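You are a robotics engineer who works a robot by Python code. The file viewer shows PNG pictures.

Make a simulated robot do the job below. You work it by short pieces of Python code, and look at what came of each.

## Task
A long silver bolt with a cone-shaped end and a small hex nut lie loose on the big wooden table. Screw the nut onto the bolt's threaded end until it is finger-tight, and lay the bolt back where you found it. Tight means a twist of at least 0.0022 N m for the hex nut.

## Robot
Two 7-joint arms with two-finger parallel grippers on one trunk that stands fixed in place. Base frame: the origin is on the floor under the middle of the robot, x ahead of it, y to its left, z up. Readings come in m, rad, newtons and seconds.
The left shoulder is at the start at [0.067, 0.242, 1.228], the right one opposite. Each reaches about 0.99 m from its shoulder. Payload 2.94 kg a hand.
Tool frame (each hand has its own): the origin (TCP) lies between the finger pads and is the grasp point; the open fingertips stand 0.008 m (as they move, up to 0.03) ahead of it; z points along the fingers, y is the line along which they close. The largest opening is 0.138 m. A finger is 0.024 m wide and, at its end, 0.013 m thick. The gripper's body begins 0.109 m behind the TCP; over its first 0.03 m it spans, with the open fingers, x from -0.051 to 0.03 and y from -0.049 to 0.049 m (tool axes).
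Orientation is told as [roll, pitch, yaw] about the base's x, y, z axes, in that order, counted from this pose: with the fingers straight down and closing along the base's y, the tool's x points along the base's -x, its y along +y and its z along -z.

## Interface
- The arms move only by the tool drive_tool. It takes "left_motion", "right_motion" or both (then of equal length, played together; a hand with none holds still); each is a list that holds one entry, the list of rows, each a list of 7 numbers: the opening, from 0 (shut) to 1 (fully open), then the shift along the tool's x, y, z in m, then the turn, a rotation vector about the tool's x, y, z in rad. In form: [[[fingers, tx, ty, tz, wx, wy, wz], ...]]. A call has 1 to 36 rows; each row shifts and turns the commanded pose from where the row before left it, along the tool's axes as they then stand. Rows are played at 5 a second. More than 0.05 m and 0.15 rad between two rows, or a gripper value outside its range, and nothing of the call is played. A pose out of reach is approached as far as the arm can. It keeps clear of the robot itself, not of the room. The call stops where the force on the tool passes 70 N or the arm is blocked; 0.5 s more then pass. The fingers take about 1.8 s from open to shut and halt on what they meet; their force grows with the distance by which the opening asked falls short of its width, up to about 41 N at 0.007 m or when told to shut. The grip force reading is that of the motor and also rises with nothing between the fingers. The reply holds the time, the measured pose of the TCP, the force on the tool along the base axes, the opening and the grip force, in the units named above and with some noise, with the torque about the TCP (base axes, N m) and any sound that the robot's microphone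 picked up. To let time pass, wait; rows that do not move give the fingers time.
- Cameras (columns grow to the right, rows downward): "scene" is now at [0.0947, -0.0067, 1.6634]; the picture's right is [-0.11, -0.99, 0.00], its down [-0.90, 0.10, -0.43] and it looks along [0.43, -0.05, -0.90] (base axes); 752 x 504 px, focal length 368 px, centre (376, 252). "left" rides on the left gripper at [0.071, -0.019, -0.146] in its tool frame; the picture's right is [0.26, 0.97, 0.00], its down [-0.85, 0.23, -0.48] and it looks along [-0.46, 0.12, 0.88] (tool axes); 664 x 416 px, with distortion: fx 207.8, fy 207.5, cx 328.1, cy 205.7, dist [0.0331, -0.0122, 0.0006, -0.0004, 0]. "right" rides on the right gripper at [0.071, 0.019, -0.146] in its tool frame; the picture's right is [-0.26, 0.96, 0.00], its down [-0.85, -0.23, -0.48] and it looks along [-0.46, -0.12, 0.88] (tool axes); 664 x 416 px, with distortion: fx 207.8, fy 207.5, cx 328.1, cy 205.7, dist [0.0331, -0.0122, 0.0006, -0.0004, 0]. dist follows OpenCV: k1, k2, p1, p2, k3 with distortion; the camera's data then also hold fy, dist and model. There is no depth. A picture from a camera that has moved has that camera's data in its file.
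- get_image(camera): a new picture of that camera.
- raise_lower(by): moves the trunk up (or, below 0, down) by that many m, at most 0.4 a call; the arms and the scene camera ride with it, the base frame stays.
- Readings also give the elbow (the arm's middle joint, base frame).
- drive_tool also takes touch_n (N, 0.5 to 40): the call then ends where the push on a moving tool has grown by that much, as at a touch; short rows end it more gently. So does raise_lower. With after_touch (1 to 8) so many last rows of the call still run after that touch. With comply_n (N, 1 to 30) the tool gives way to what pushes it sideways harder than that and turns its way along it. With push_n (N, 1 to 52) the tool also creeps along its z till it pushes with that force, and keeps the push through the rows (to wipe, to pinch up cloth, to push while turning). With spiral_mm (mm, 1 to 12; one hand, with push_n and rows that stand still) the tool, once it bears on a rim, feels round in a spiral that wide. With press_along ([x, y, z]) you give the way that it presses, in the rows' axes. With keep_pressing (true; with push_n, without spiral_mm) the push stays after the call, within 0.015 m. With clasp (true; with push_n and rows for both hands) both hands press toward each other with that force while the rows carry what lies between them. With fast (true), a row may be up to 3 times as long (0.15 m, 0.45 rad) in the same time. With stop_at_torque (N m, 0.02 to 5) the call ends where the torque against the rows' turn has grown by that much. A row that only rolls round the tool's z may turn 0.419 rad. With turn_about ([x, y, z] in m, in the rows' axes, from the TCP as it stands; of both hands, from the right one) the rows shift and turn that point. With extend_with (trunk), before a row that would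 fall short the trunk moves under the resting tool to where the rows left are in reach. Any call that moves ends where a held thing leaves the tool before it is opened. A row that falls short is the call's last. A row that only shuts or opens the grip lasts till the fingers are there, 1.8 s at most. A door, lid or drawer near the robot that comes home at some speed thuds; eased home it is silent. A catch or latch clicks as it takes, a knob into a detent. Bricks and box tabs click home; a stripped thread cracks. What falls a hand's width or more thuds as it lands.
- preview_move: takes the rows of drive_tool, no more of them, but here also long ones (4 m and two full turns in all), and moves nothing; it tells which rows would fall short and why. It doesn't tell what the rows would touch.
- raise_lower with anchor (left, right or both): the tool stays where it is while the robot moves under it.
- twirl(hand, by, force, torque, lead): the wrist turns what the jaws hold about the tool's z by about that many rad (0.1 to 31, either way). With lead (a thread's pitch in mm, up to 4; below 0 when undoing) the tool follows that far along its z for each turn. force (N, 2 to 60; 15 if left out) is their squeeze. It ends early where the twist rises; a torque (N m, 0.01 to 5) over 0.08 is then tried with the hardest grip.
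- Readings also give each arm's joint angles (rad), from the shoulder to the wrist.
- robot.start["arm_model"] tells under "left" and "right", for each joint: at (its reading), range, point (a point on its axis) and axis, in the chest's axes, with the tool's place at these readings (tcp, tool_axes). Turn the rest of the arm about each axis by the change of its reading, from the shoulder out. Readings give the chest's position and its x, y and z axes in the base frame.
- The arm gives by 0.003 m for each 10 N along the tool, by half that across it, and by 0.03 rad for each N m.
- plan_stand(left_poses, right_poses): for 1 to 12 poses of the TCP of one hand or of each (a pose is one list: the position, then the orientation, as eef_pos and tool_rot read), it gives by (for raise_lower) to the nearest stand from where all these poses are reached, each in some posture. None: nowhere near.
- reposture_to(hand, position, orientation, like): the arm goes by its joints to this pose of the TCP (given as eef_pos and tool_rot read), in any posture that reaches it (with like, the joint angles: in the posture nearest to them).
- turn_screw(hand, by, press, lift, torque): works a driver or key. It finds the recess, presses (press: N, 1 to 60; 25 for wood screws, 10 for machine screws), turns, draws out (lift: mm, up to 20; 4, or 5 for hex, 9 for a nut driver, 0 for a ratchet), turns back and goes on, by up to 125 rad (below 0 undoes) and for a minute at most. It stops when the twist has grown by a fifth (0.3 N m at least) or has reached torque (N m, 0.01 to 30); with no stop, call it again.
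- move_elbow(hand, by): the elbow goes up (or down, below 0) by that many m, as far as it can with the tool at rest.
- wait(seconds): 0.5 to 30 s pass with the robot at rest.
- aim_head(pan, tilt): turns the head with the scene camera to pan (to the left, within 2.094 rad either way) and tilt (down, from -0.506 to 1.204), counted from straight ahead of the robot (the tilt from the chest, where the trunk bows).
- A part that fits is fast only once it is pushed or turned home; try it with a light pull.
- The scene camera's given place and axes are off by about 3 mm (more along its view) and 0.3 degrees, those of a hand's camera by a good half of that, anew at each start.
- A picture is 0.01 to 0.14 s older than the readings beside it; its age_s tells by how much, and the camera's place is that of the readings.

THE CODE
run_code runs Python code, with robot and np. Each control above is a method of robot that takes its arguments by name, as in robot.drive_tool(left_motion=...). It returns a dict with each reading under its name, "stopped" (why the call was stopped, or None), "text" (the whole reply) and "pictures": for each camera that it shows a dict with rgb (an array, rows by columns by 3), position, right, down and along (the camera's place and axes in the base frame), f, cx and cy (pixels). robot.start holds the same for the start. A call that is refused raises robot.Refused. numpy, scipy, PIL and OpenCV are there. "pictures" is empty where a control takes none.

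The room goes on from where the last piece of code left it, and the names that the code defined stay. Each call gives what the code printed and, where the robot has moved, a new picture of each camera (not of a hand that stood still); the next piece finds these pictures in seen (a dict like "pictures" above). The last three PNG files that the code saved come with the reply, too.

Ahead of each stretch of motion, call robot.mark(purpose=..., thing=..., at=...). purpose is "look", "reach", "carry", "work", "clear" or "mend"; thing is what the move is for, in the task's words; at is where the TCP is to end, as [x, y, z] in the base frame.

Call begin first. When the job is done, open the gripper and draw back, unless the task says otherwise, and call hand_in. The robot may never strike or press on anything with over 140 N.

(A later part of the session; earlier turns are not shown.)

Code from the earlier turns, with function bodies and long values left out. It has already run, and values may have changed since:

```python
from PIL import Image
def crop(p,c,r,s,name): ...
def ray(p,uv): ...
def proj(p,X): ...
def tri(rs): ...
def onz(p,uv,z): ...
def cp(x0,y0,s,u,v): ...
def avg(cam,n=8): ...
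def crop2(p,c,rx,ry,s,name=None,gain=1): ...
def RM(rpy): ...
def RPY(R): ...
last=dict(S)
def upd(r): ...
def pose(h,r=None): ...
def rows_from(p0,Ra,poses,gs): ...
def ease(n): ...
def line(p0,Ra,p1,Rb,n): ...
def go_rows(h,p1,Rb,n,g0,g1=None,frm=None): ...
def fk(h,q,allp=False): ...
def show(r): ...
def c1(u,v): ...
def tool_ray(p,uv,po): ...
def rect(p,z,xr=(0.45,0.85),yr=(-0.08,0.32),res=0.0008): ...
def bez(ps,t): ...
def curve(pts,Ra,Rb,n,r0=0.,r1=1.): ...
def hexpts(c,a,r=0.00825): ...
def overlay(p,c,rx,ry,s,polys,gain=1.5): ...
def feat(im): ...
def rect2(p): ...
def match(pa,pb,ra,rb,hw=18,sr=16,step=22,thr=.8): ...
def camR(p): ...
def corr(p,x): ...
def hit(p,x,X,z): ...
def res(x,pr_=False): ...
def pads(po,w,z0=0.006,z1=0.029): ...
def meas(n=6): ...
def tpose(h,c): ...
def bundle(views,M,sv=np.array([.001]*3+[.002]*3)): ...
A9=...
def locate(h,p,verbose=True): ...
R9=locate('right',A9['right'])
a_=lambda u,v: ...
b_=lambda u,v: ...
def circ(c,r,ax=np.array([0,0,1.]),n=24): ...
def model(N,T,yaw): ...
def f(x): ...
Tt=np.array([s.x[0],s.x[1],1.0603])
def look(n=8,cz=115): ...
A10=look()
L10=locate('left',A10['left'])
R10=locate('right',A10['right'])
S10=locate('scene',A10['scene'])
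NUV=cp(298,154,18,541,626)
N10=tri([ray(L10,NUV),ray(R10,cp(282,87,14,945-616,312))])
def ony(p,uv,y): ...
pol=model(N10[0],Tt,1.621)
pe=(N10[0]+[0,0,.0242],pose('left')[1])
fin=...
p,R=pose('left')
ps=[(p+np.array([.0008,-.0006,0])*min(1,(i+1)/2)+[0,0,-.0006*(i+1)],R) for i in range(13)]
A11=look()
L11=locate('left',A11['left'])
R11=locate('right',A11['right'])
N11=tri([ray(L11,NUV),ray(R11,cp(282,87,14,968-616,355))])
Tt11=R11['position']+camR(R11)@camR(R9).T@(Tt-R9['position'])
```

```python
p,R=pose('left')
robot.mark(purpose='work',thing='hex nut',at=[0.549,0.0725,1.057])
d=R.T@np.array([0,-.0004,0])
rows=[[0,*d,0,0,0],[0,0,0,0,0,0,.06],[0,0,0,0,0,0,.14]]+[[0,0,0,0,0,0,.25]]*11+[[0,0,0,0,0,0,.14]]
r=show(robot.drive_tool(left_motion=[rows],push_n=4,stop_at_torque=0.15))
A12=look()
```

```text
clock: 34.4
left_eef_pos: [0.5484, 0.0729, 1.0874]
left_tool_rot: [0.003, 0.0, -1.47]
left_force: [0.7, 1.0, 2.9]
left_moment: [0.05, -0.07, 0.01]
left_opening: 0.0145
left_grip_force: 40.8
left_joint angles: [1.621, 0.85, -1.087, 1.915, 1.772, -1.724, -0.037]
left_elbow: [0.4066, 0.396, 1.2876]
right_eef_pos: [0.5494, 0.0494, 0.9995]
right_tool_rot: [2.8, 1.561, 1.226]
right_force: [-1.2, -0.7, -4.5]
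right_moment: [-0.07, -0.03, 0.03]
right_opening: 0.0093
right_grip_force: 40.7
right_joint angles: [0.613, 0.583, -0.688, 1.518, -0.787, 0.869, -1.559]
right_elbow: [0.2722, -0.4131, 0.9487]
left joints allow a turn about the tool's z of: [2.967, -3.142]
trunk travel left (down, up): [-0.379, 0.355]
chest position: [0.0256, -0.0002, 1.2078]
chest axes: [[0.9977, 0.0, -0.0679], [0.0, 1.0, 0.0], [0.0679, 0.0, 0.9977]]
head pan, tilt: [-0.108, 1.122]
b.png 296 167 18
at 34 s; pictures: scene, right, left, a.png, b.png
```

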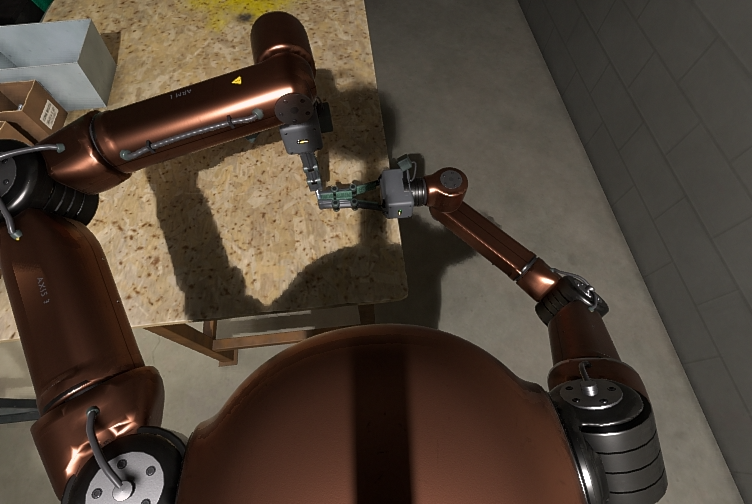

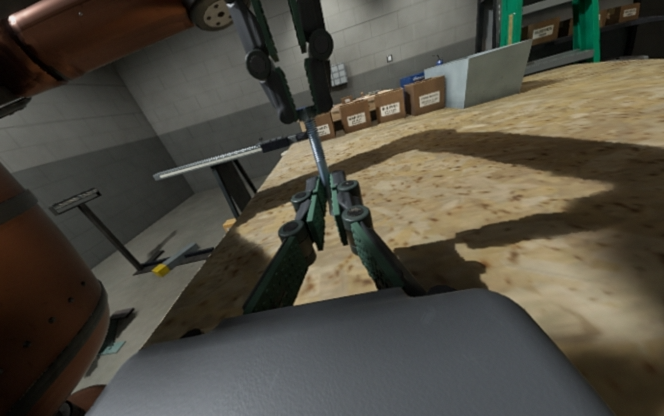

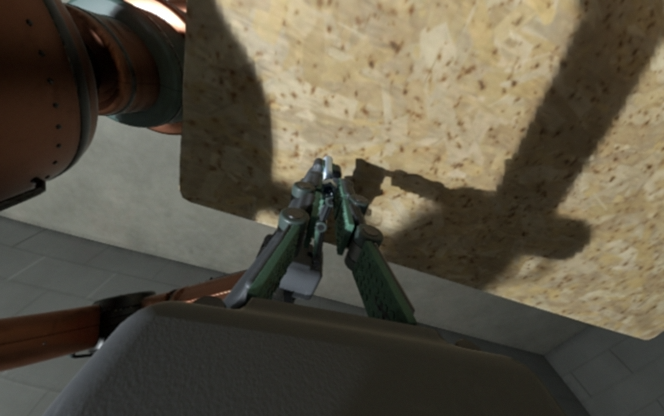

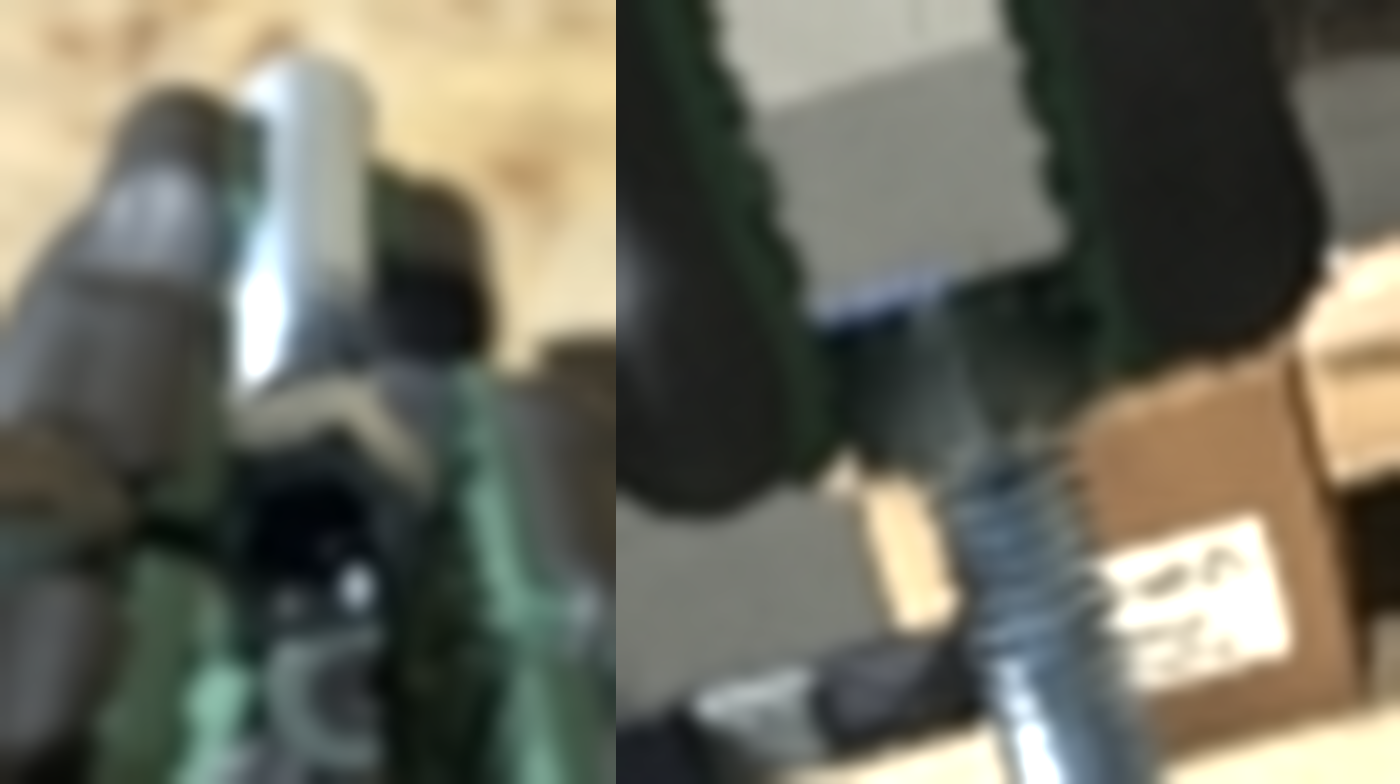

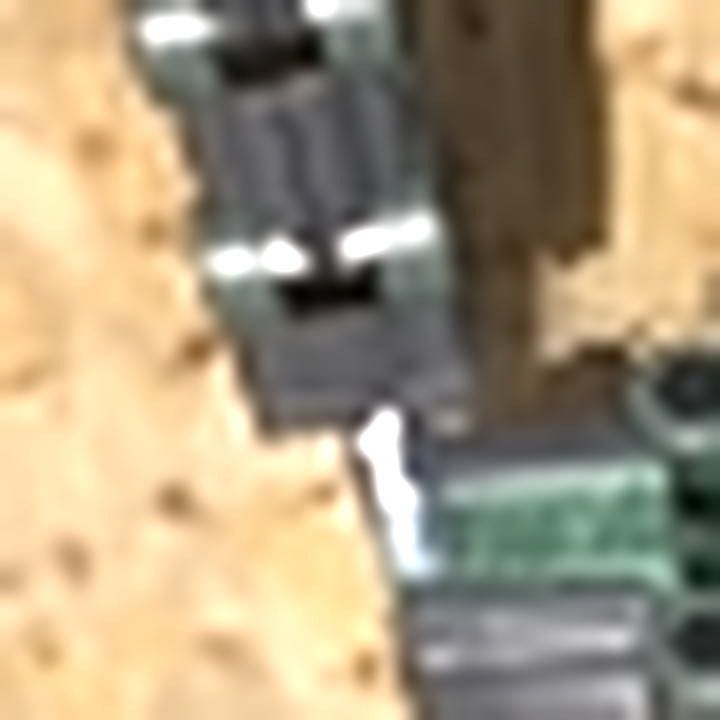

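```python
rows=[[0,0,0,0,0,0,.12]]+[[0,0,0,0,0,0,.26]]*10+[[0,0,0,0,0,0,.12]]
r=show(robot.drive_tool(left_motion=[rows],push_n=4,stop_at_torque=0.15))
A13=look()
```

```text
clock: 37.3
left_eef_pos: [0.5485, 0.0728, 1.087]
left_tool_rot: [0.001, -0.002, 1.968]
left_force: [1.1, 0.9, 2.7]
left_moment: [0.01, -0.09, 0.01]
left_opening: 0.0145
left_grip_force: 41.1
left_joint angles: [1.492, 0.775, -0.913, 1.909, 1.691, -1.874, -2.861]
left_elbow: [0.4143, 0.3899, 1.2375]
right_eef_pos: [0.5493, 0.0492, 0.9998]
right_tool_rot: [2.901, 1.56, 1.329]
right_force: [-2.0, -1.2, -4.6]
right_moment: [0.02, 0.02, 0.03]
right_opening: 0.0093
right_grip_force: 41.3
right_joint angles: [0.611, 0.583, -0.688, 1.518, -0.785, 0.869, -1.559]
right_elbow: [0.2722, -0.4131, 0.9487]
left joints allow a turn about the tool's z of: [0.0, -5.934]
trunk travel left (down, up): [-0.379, 0.355]
chest position: [0.0257, -0.0002, 1.2077]
chest axes: [[0.9977, 0.0, -0.068], [0.0, 1.0, 0.0], [0.068, 0.0, 0.9977]]
head pan, tilt: [-0.108, 1.122]
b.png 296 167 18
at 37 s; pictures: scene, right, left, a.png, b.png
```

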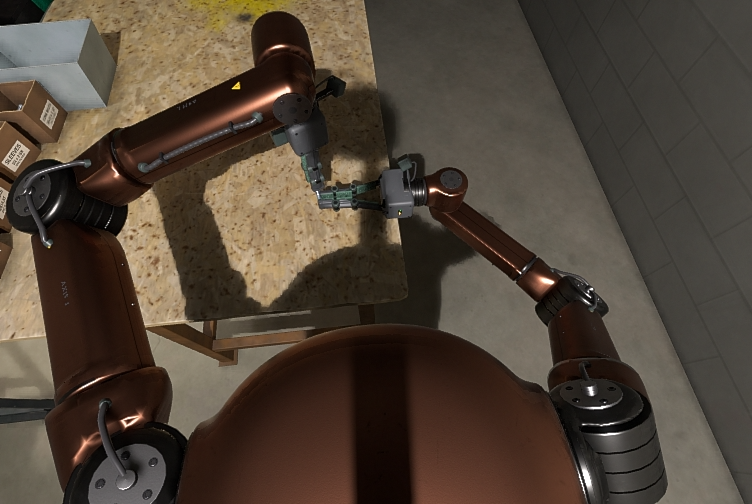

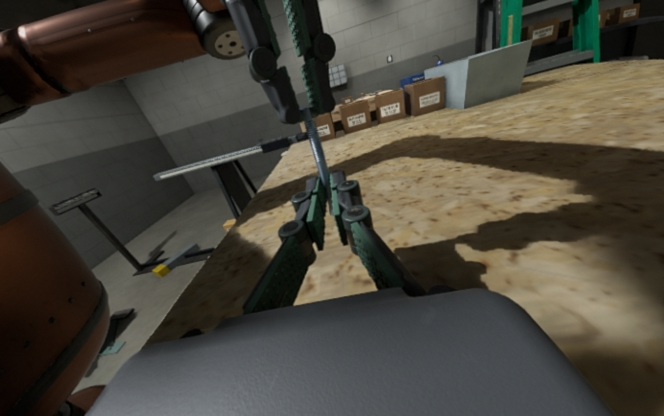

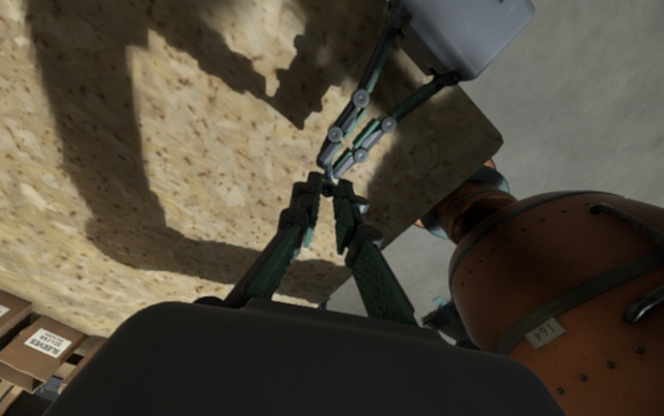

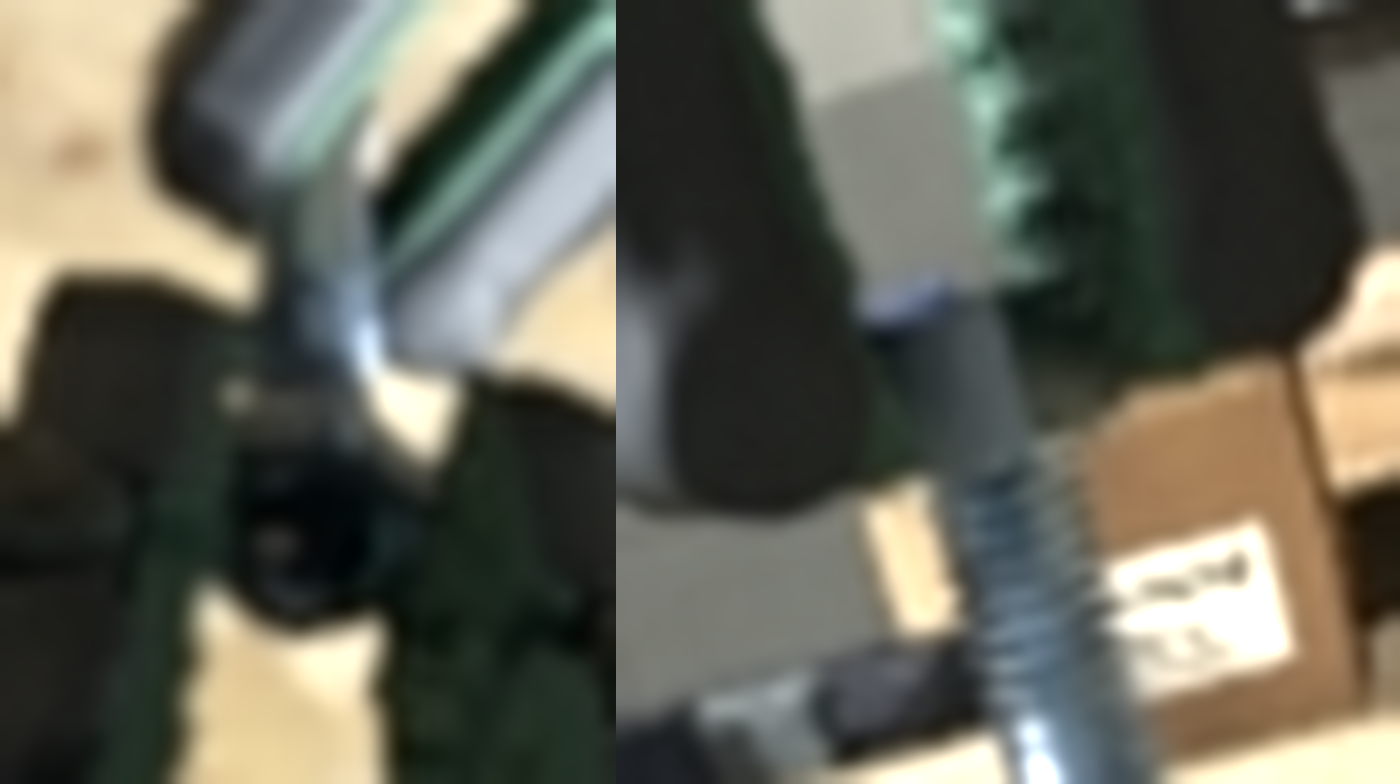

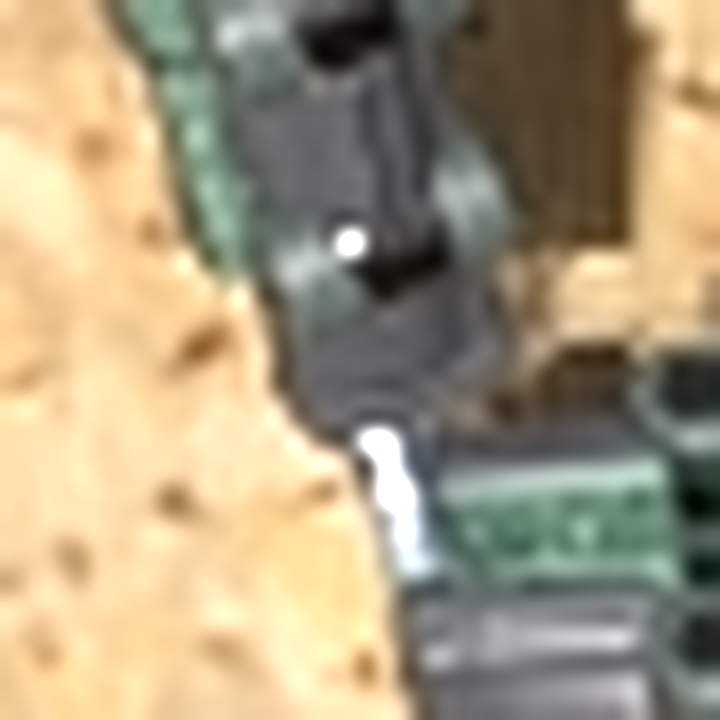

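```python
def brief(r):
    upd(r)
    for l in r['text'].split('\n'):
        if not any(l.startswith(k) for k in('trunk','chest','head','left_elbow','right_elbow','right_joint','right_tool')): print(l)
    print('dz',round(r['left_eef_pos'][2]-r['right_eef_pos'][2],4)); return r
p,R=pose('left')
d=R.T@np.array([.0004,.0002,.0036])/6
r=brief(robot.drive_tool(left_motion=[[[0,*d,0,0,0]]*6+[[0]*7]*3],touch_n=9))
```

```text
clock: 39.2
left_eef_pos: [0.5488, 0.0731, 1.0887]
left_tool_rot: [0.001, -0.004, 1.968]
left_force: [-0.7, 2.0, -0.6]
left_mean force: [-0.12, 1.73, -0.69]
left_moment: [0.06, -0.01, -0.02]
left_opening: 0.0145
left_grip_force: 41.4
left_joint angles: [1.585, 0.827, -1.035, 1.908, 1.751, -1.772, -2.876]
right_eef_pos: [0.5494, 0.0496, 1.0005]
right_force: [1.4, -2.1, 2.0]
right_mean force: [0.26, -1.65, -0.22]
right_moment: [0.07, 0.04, -0.04]
right_opening: 0.0093
right_grip_force: 40.9
left joints allow a turn about the tool's z of: [0.0, -5.934]
dz 0.0882
at 39 s; pictures: scene, right
```

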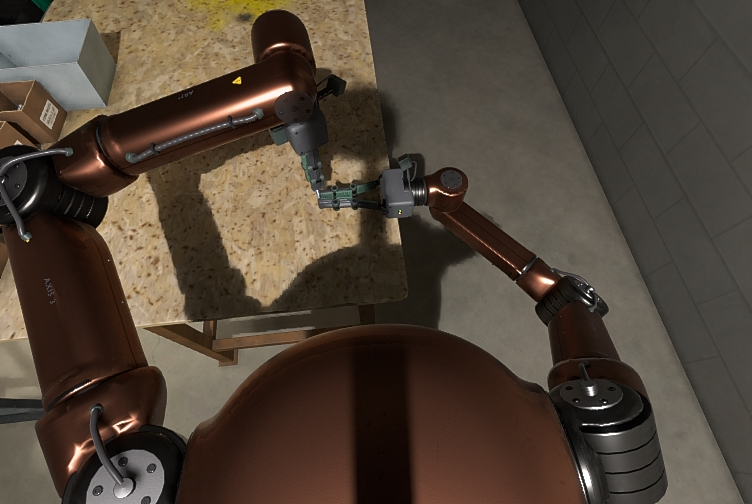

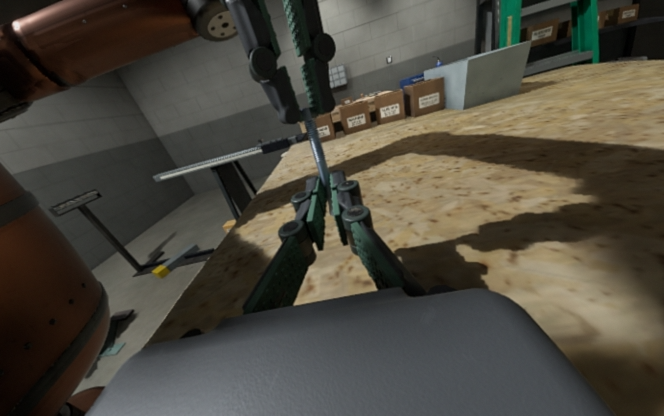

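```python
p,R=pose('left')
d=R.T@np.array([0,.0003,.0021])/4
r=brief(robot.drive_tool(left_motion=[[[0,*d,0,0,0]]*4+[[0]*7]*3],touch_n=6))
A14=look()
```

```text
clock: 40.8
left_eef_pos: [0.5492, 0.073, 1.089]
left_tool_rot: [0.001, -0.002, 1.968]
left_force: [-0.5, 0.7, -3.7]
left_mean force: [-0.76, 0.78, -3.97]
left_moment: [0.08, 0.0, -0.03]
left_opening: 0.0145
left_grip_force: 40.8
left_joint angles: [1.585, 0.829, -1.033, 1.908, 1.752, -1.773, -2.876]
right_eef_pos: [0.549, 0.0484, 1.0012]
right_force: [0.1, -1.2, 2.6]
right_mean force: [0.33, -0.64, 3.27]
right_moment: [0.1, 0.05, -0.02]
right_opening: 0.0093
right_grip_force: 40.7
left joints allow a turn about the tool's z of: [0.0, -6.283]
dz 0.0878
b.png 296 167 18
at 41 s; pictures: scene, a.png, b.png
```

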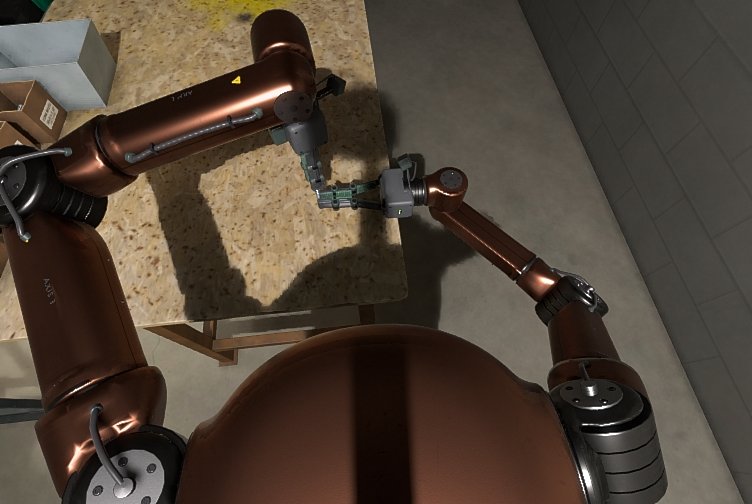

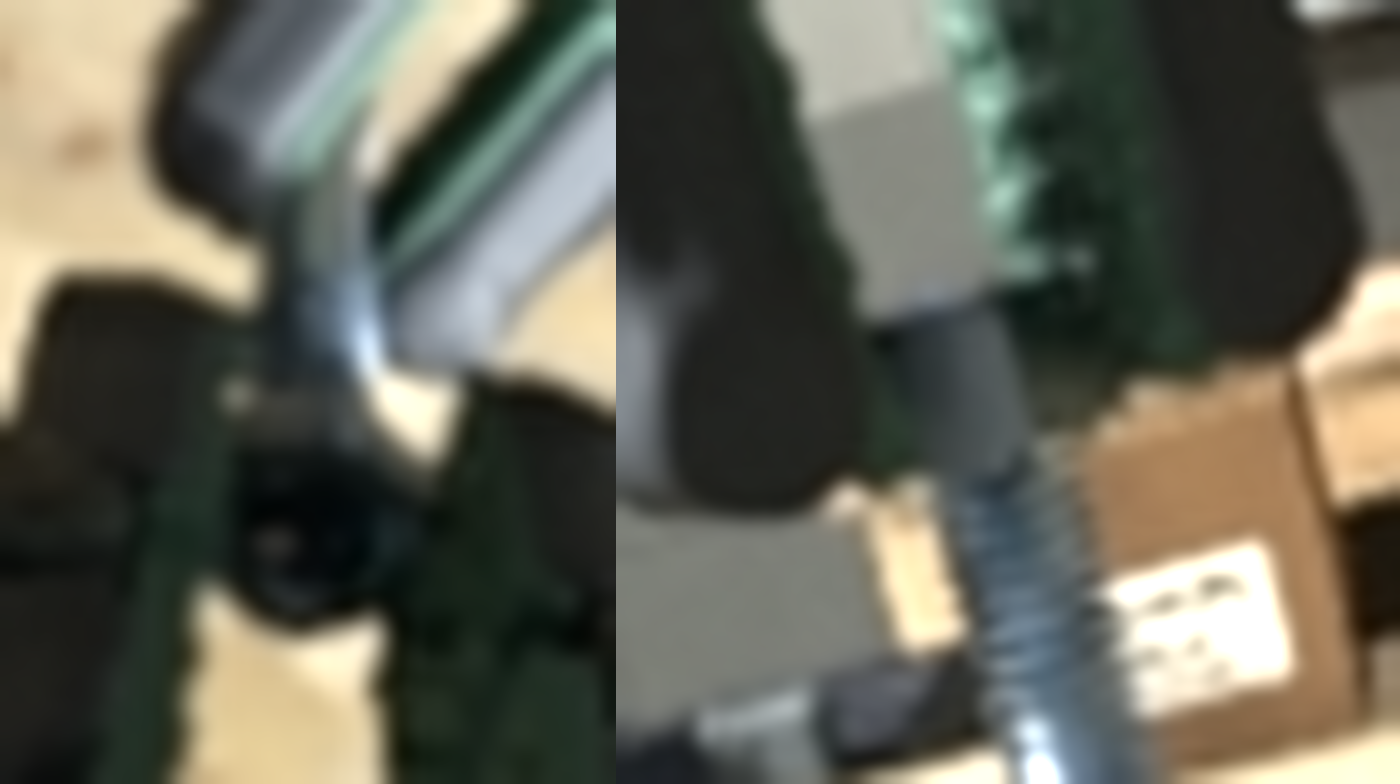

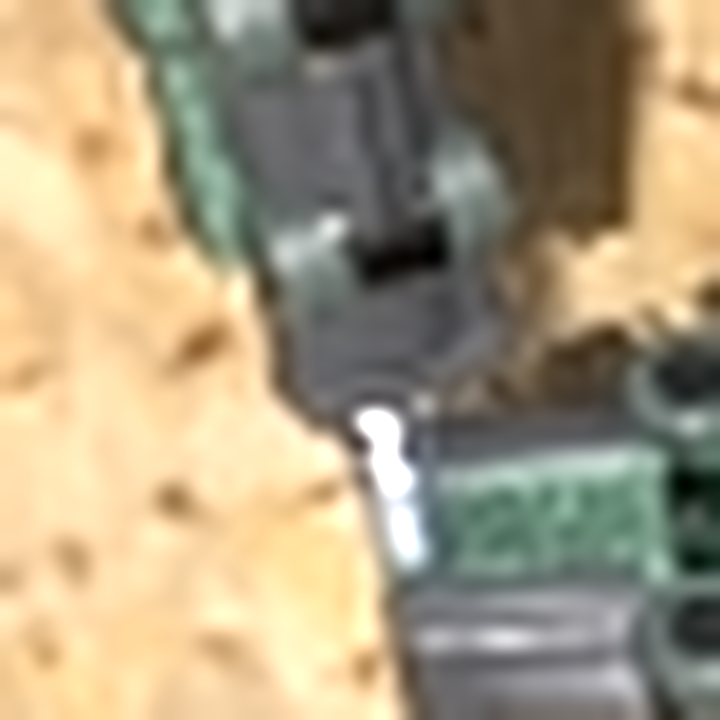

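```python
r=upd(robot.drive_tool(left_motion=[[[0,0,0,.0012,0,0,0]]*2]))
print(r['left_force'],r['left_eef_pos'])
r=brief(robot.twirl(hand='left',by=12.6,force=12,torque=0.04,lead=1.5875))
A15=look()
```

```text
[0.4, 0.9, -0.7] [0.5489, 0.073, 1.088]
clock: 77.1
left_eef_pos: [0.5481, 0.0739, 1.084]
left_tool_rot: [-0.005, 0.009, -1.215]
left_force: [-0.2, 0.4, -0.7]
left_mean force: [0.19, -0.06, -0.11]
left_moment: [-0.01, -0.01, 0.02]
left_opening: 0.0224
left_grip_force: 0.0
left_joint angles: [1.477, 0.763, -0.897, 1.906, 1.681, -1.895, 0.239]
right_eef_pos: [0.5483, 0.0486, 1.0009]
right_force: [-0.9, -0.1, 0.2]
right_mean force: [-0.09, -0.1, -0.17]
right_moment: [0.01, -0.04, -0.03]
right_opening: 0.0093
right_grip_force: 40.9
fingers rolled: 12.601
strokes: 6
dz 0.0831
b.png 296 167 18
at 77 s; pictures: scene, right, left, a.png, b.png
```

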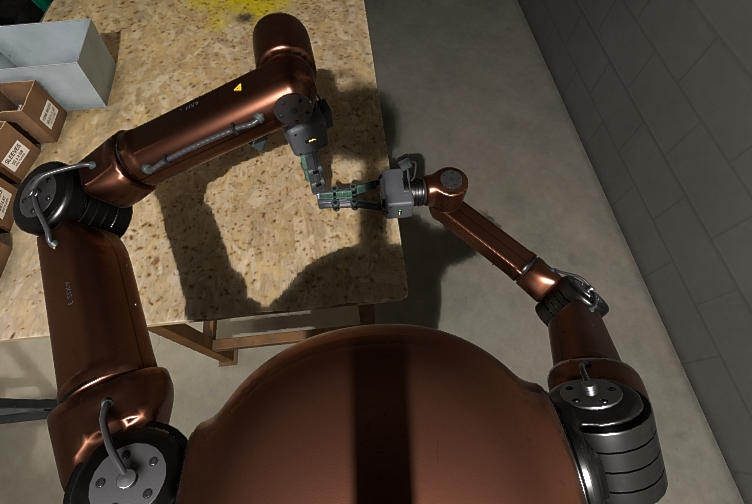

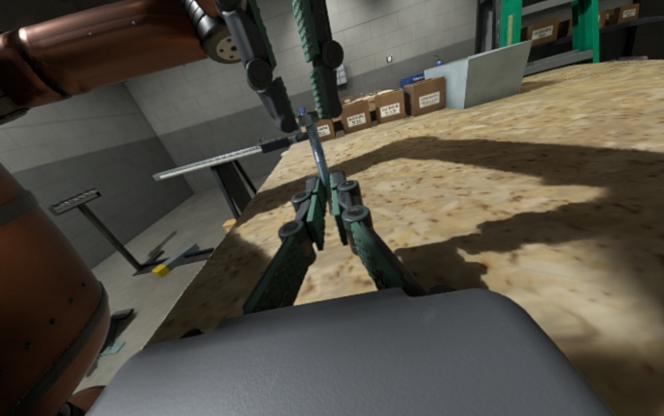

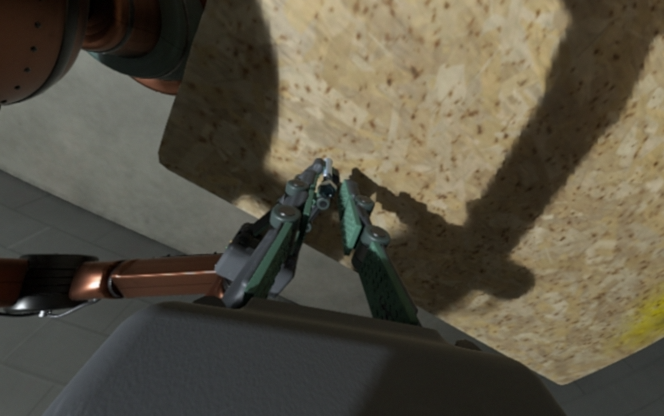

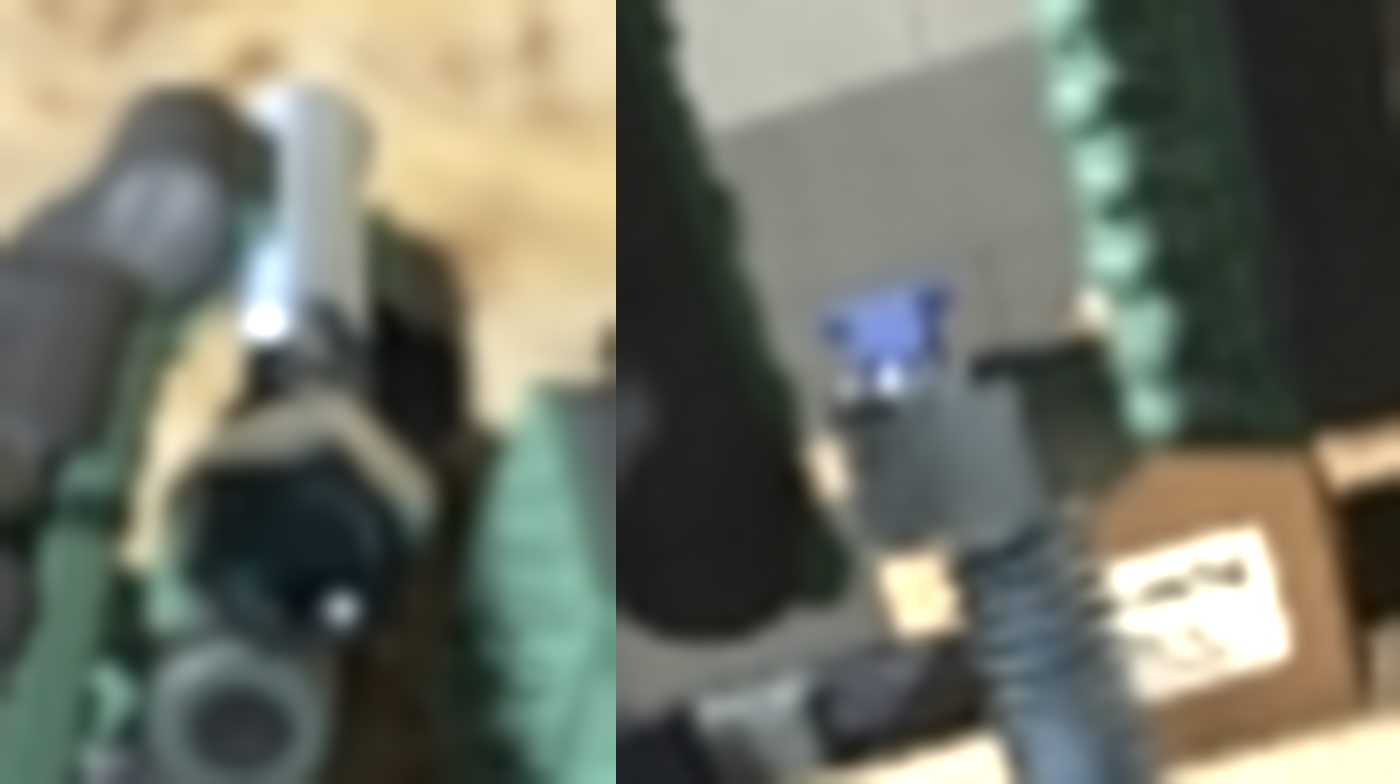

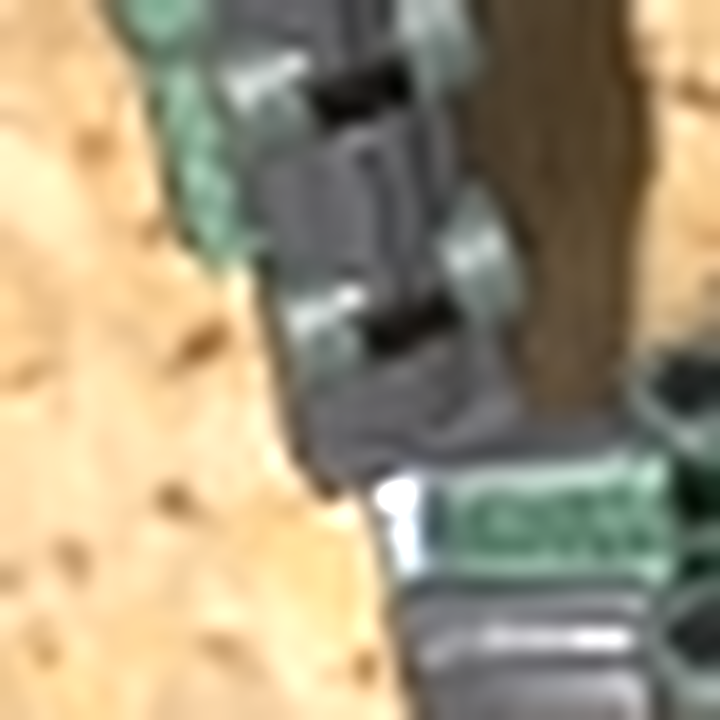

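```python
r=brief(robot.twirl(hand='left',by=29.3,force=12,torque=0.04,lead=1.5875))
A16=look(cz=130)
```

```text
clock: 137.6
left_eef_pos: [0.5491, 0.0728, 1.0748]
left_tool_rot: [-0.011, -0.004, 2.282]
left_force: [-0.1, -0.2, 0.9]
left_mean force: [-0.2, -0.04, 0.19]
left_moment: [0.0, 0.02, -0.03]
left_opening: 0.0224
left_grip_force: 0.0
left_joint angles: [1.395, 0.705, -0.806, 1.918, 1.604, -1.981, -2.538]
right_eef_pos: [0.5483, 0.0485, 1.001]
right_force: [-0.5, 0.2, -0.1]
right_mean force: [0.14, 0.22, -0.4]
right_moment: [-0.03, 0.02, 0.0]
right_opening: 0.0093
right_grip_force: 40.3
fingers rolled: 27.925
strokes: 10
dz 0.0738
b.png 296 167 18
at 138 s; pictures: scene, left, a.png, b.png
```

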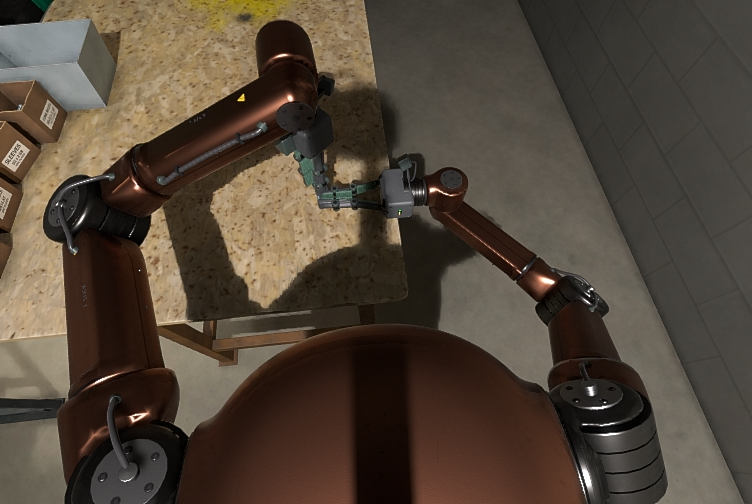

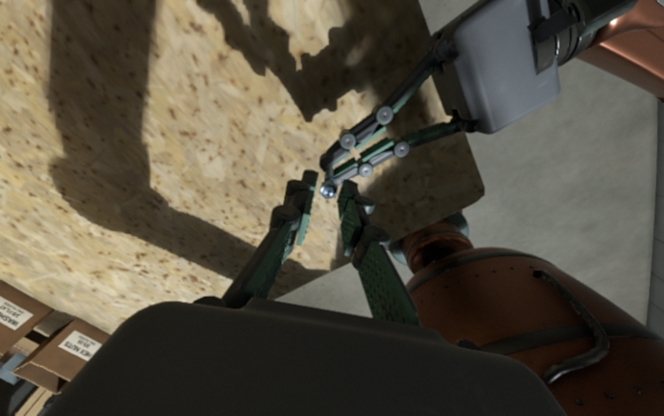

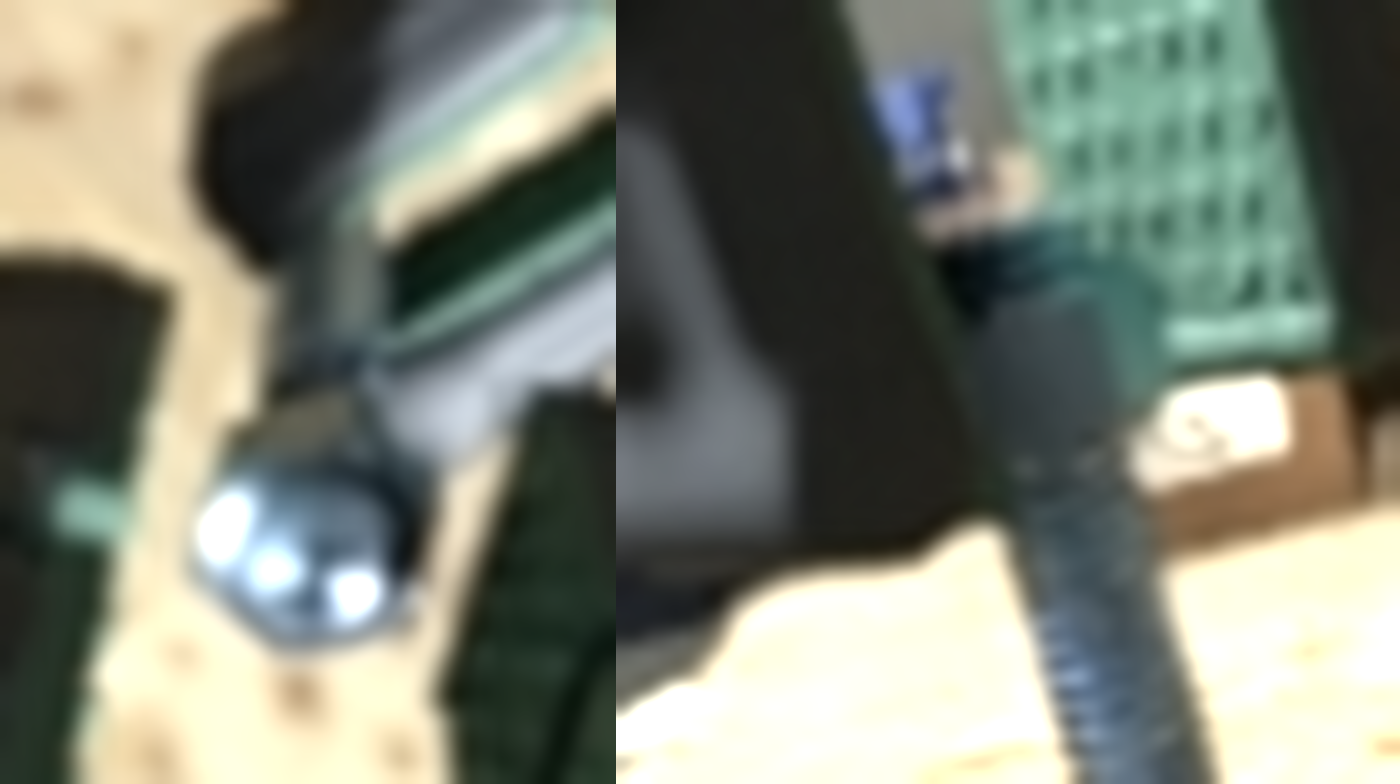

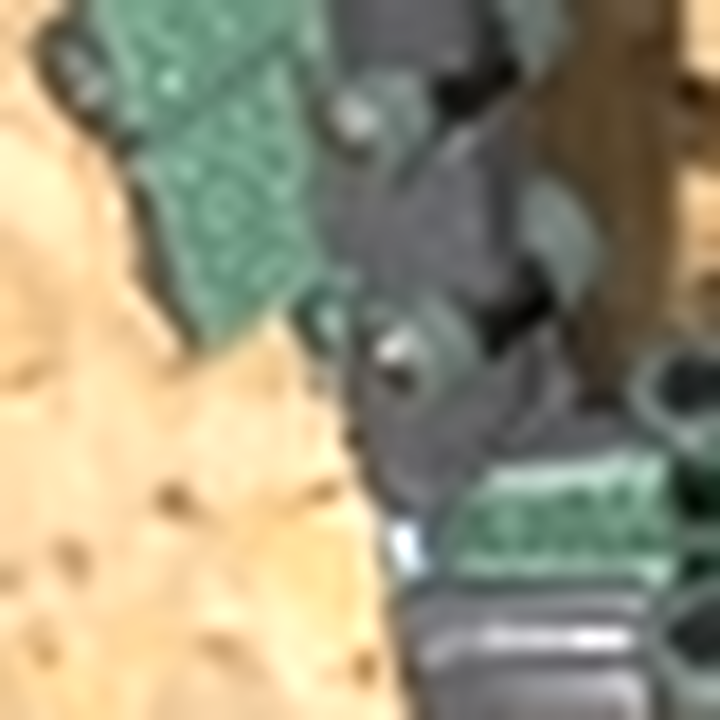

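```python
print(r['text'][-300:])
def inR(X,Rc): return Rc['position']+camR(Rc)@camR(R9).T@(X-R9['position'])
def check(A,depth,name='a.png',gain=1.8):
    Rc=locate('right',A['right'],False); T=inR(np.array([.5496,.0733,1.0600]),Rc); po=pose('left')
    pol=[(circ(T-[0,0,d],.0047),(0,255,0)) for d in (0,.033)]+[(circ(T-[0,0,d],.0077),(255,255,0)) for d in (depth,depth-.008)]+pads(po,last['left_opening'],z1=.0285)
    Image.fromarray(overlay(Rc,(317,145),32,42,11,pol,gain)).save(name); print('tip',T,'fingertip z',po[0][2]-.0285)
check(A16,.0122)
```

```text
-0.787, 0.866, -1.555]
right_elbow: [0.2693, -0.4129, 0.9505]
trunk travel left (down, up): [-0.379, 0.355]
chest position: [0.0256, -0.0003, 1.2074]
chest axes: [[0.9977, 0.0, -0.0681], [0.0, 1.0, 0.0001], [0.0681, -0.0001, 0.9977]]
head pan, tilt: [-0.108, 1.122]
fingers rolled: 27.925
strokes: 10
tip [0.5499 0.073  1.0593] fingertip z 1.0463
at 138 s; pictures: a.png
```

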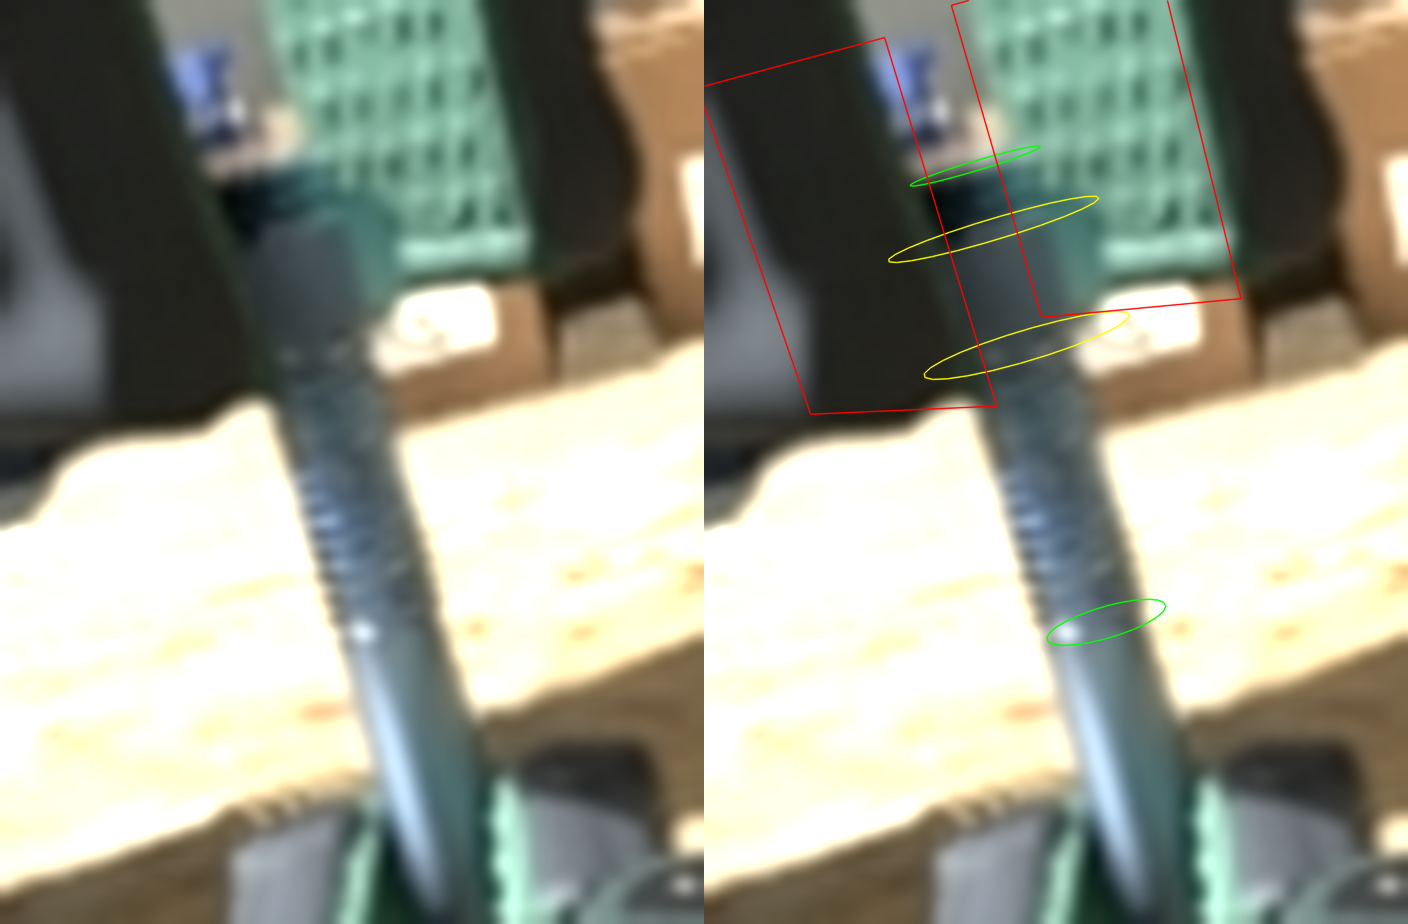

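```python
depth=.0120
r=brief(robot.twirl(hand='left',by=31,force=12,torque=0.04,lead=1.5875))
depth+=r['fingers rolled']/2/np.pi*.0015875; print(depth)
A17={'right':avg('right',6)}; check(A17,depth)
```

```text
clock: 197.5
left_eef_pos: [0.5476, 0.0733, 1.07]
left_tool_rot: [-0.003, 0.002, 2.285]
left_force: [-0.4, -0.4, -0.1]
left_mean force: [0.24, -0.42, -0.68]
left_moment: [0.04, -0.02, -0.02]
left_opening: 0.0224
left_grip_force: 0.1
left_joint angles: [1.393, 0.719, -0.826, 1.927, 1.606, -1.95, -2.534]
right_eef_pos: [0.5484, 0.0484, 1.0007]
right_force: [0.0, 0.1, -0.8]
right_mean force: [-0.5, 0.39, -0.14]
right_moment: [0.01, 0.01, -0.01]
right_opening: 0.0093
right_grip_force: 41.2
fingers rolled: 25.133
strokes: 9
dz 0.0693
0.01835006538075666
tip [0.5501 0.0729 1.0589] fingertip z 1.0415
at 197 s; pictures: scene, right, left, a.png
```

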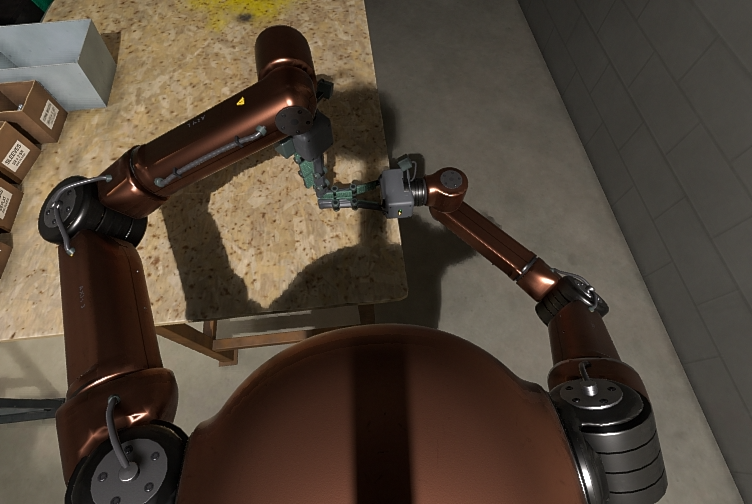

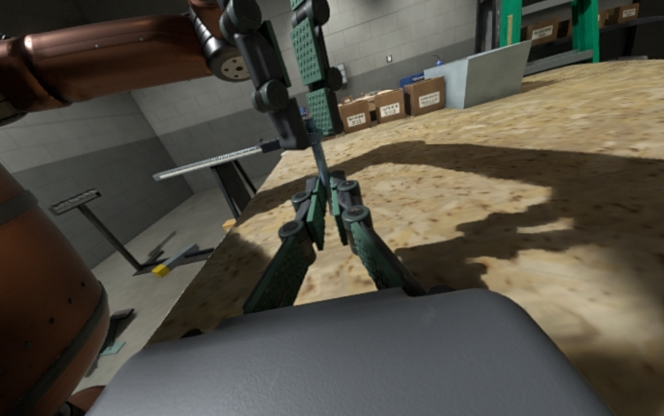

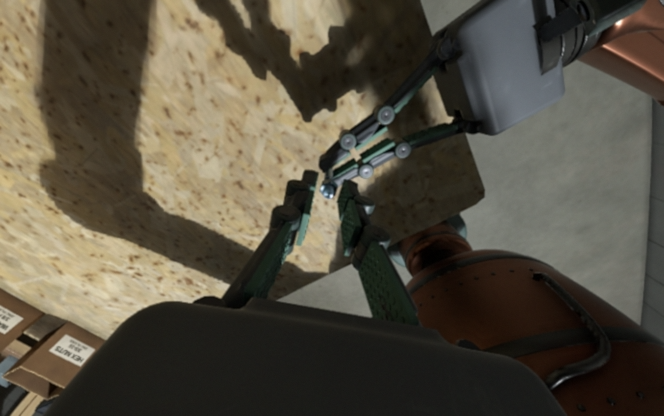

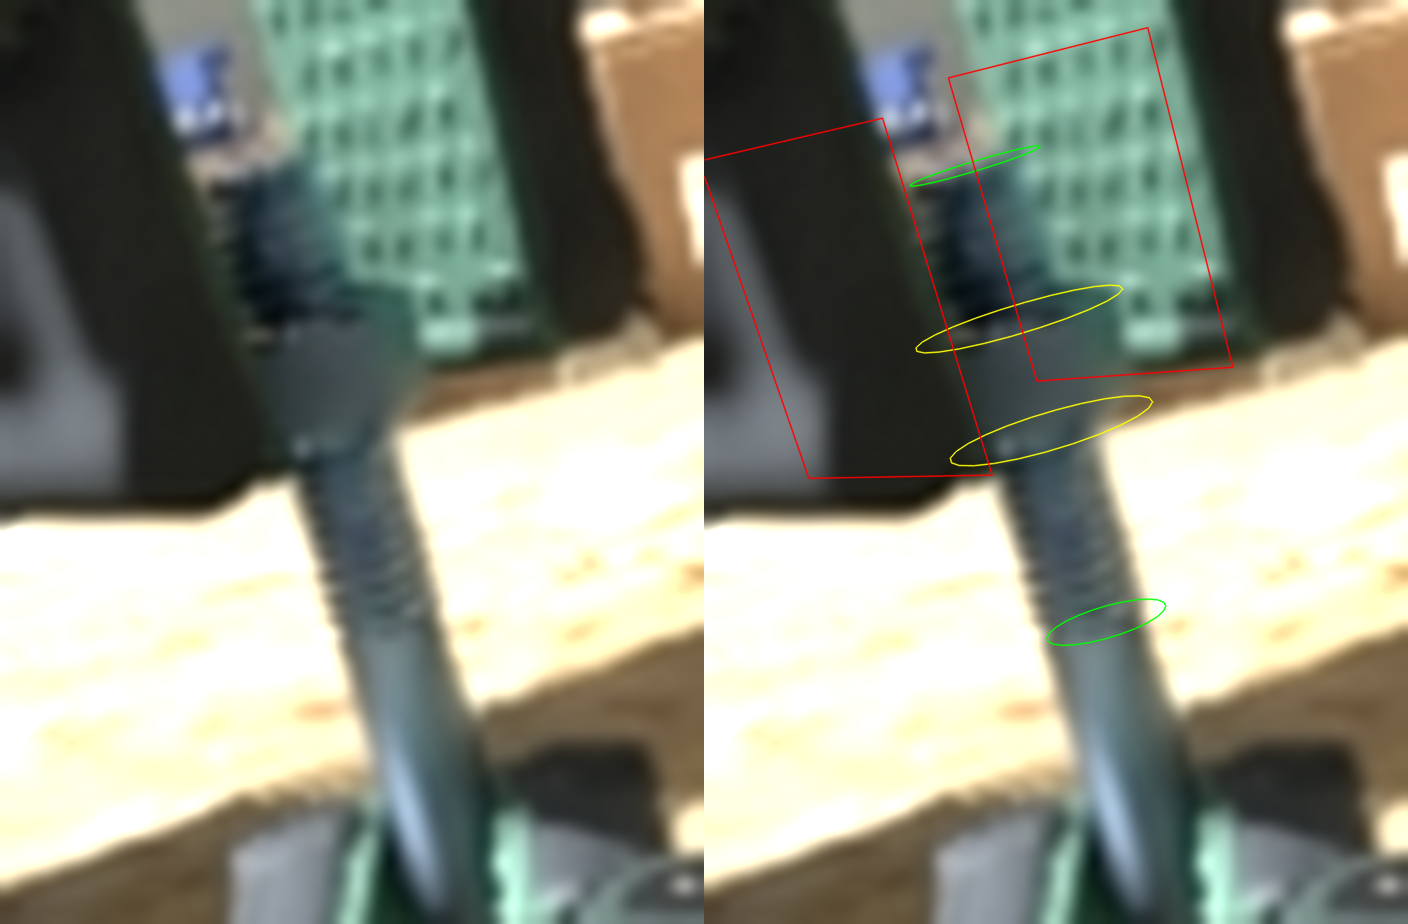

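```python
r=brief(robot.twirl(hand='left',by=31,force=12,torque=0.04,lead=1.5875))
depth+=r['fingers rolled']/2/np.pi*.0015875; print(depth,r['stopped'])
A18={'right':avg('right',6)}; check(A18,depth)
```

```text
clock: 257.1
left_eef_pos: [0.5484, 0.0719, 1.0629]
left_tool_rot: [-0.004, 0.001, 2.278]
left_force: [0.6, -0.9, 0.0]
left_mean force: [-0.01, 0.03, 0.18]
left_moment: [0.01, -0.02, 0.0]
left_opening: 0.0224
left_grip_force: 0.1
left_joint angles: [1.393, 0.728, -0.852, 1.932, 1.602, -1.925, -2.545]
right_eef_pos: [0.5493, 0.0502, 1.0003]
right_force: [0.5, 0.2, -1.3]
right_mean force: [0.02, -0.21, -0.69]
right_moment: [0.01, -0.01, -0.01]
right_opening: 0.0093
right_grip_force: 40.0
fingers rolled: 25.133
strokes: 9
dz 0.0626
0.024700130761513322 None
tip [0.5498 0.0731 1.0593] fingertip z 1.0344
at 257 s; pictures: scene, left, a.png
```

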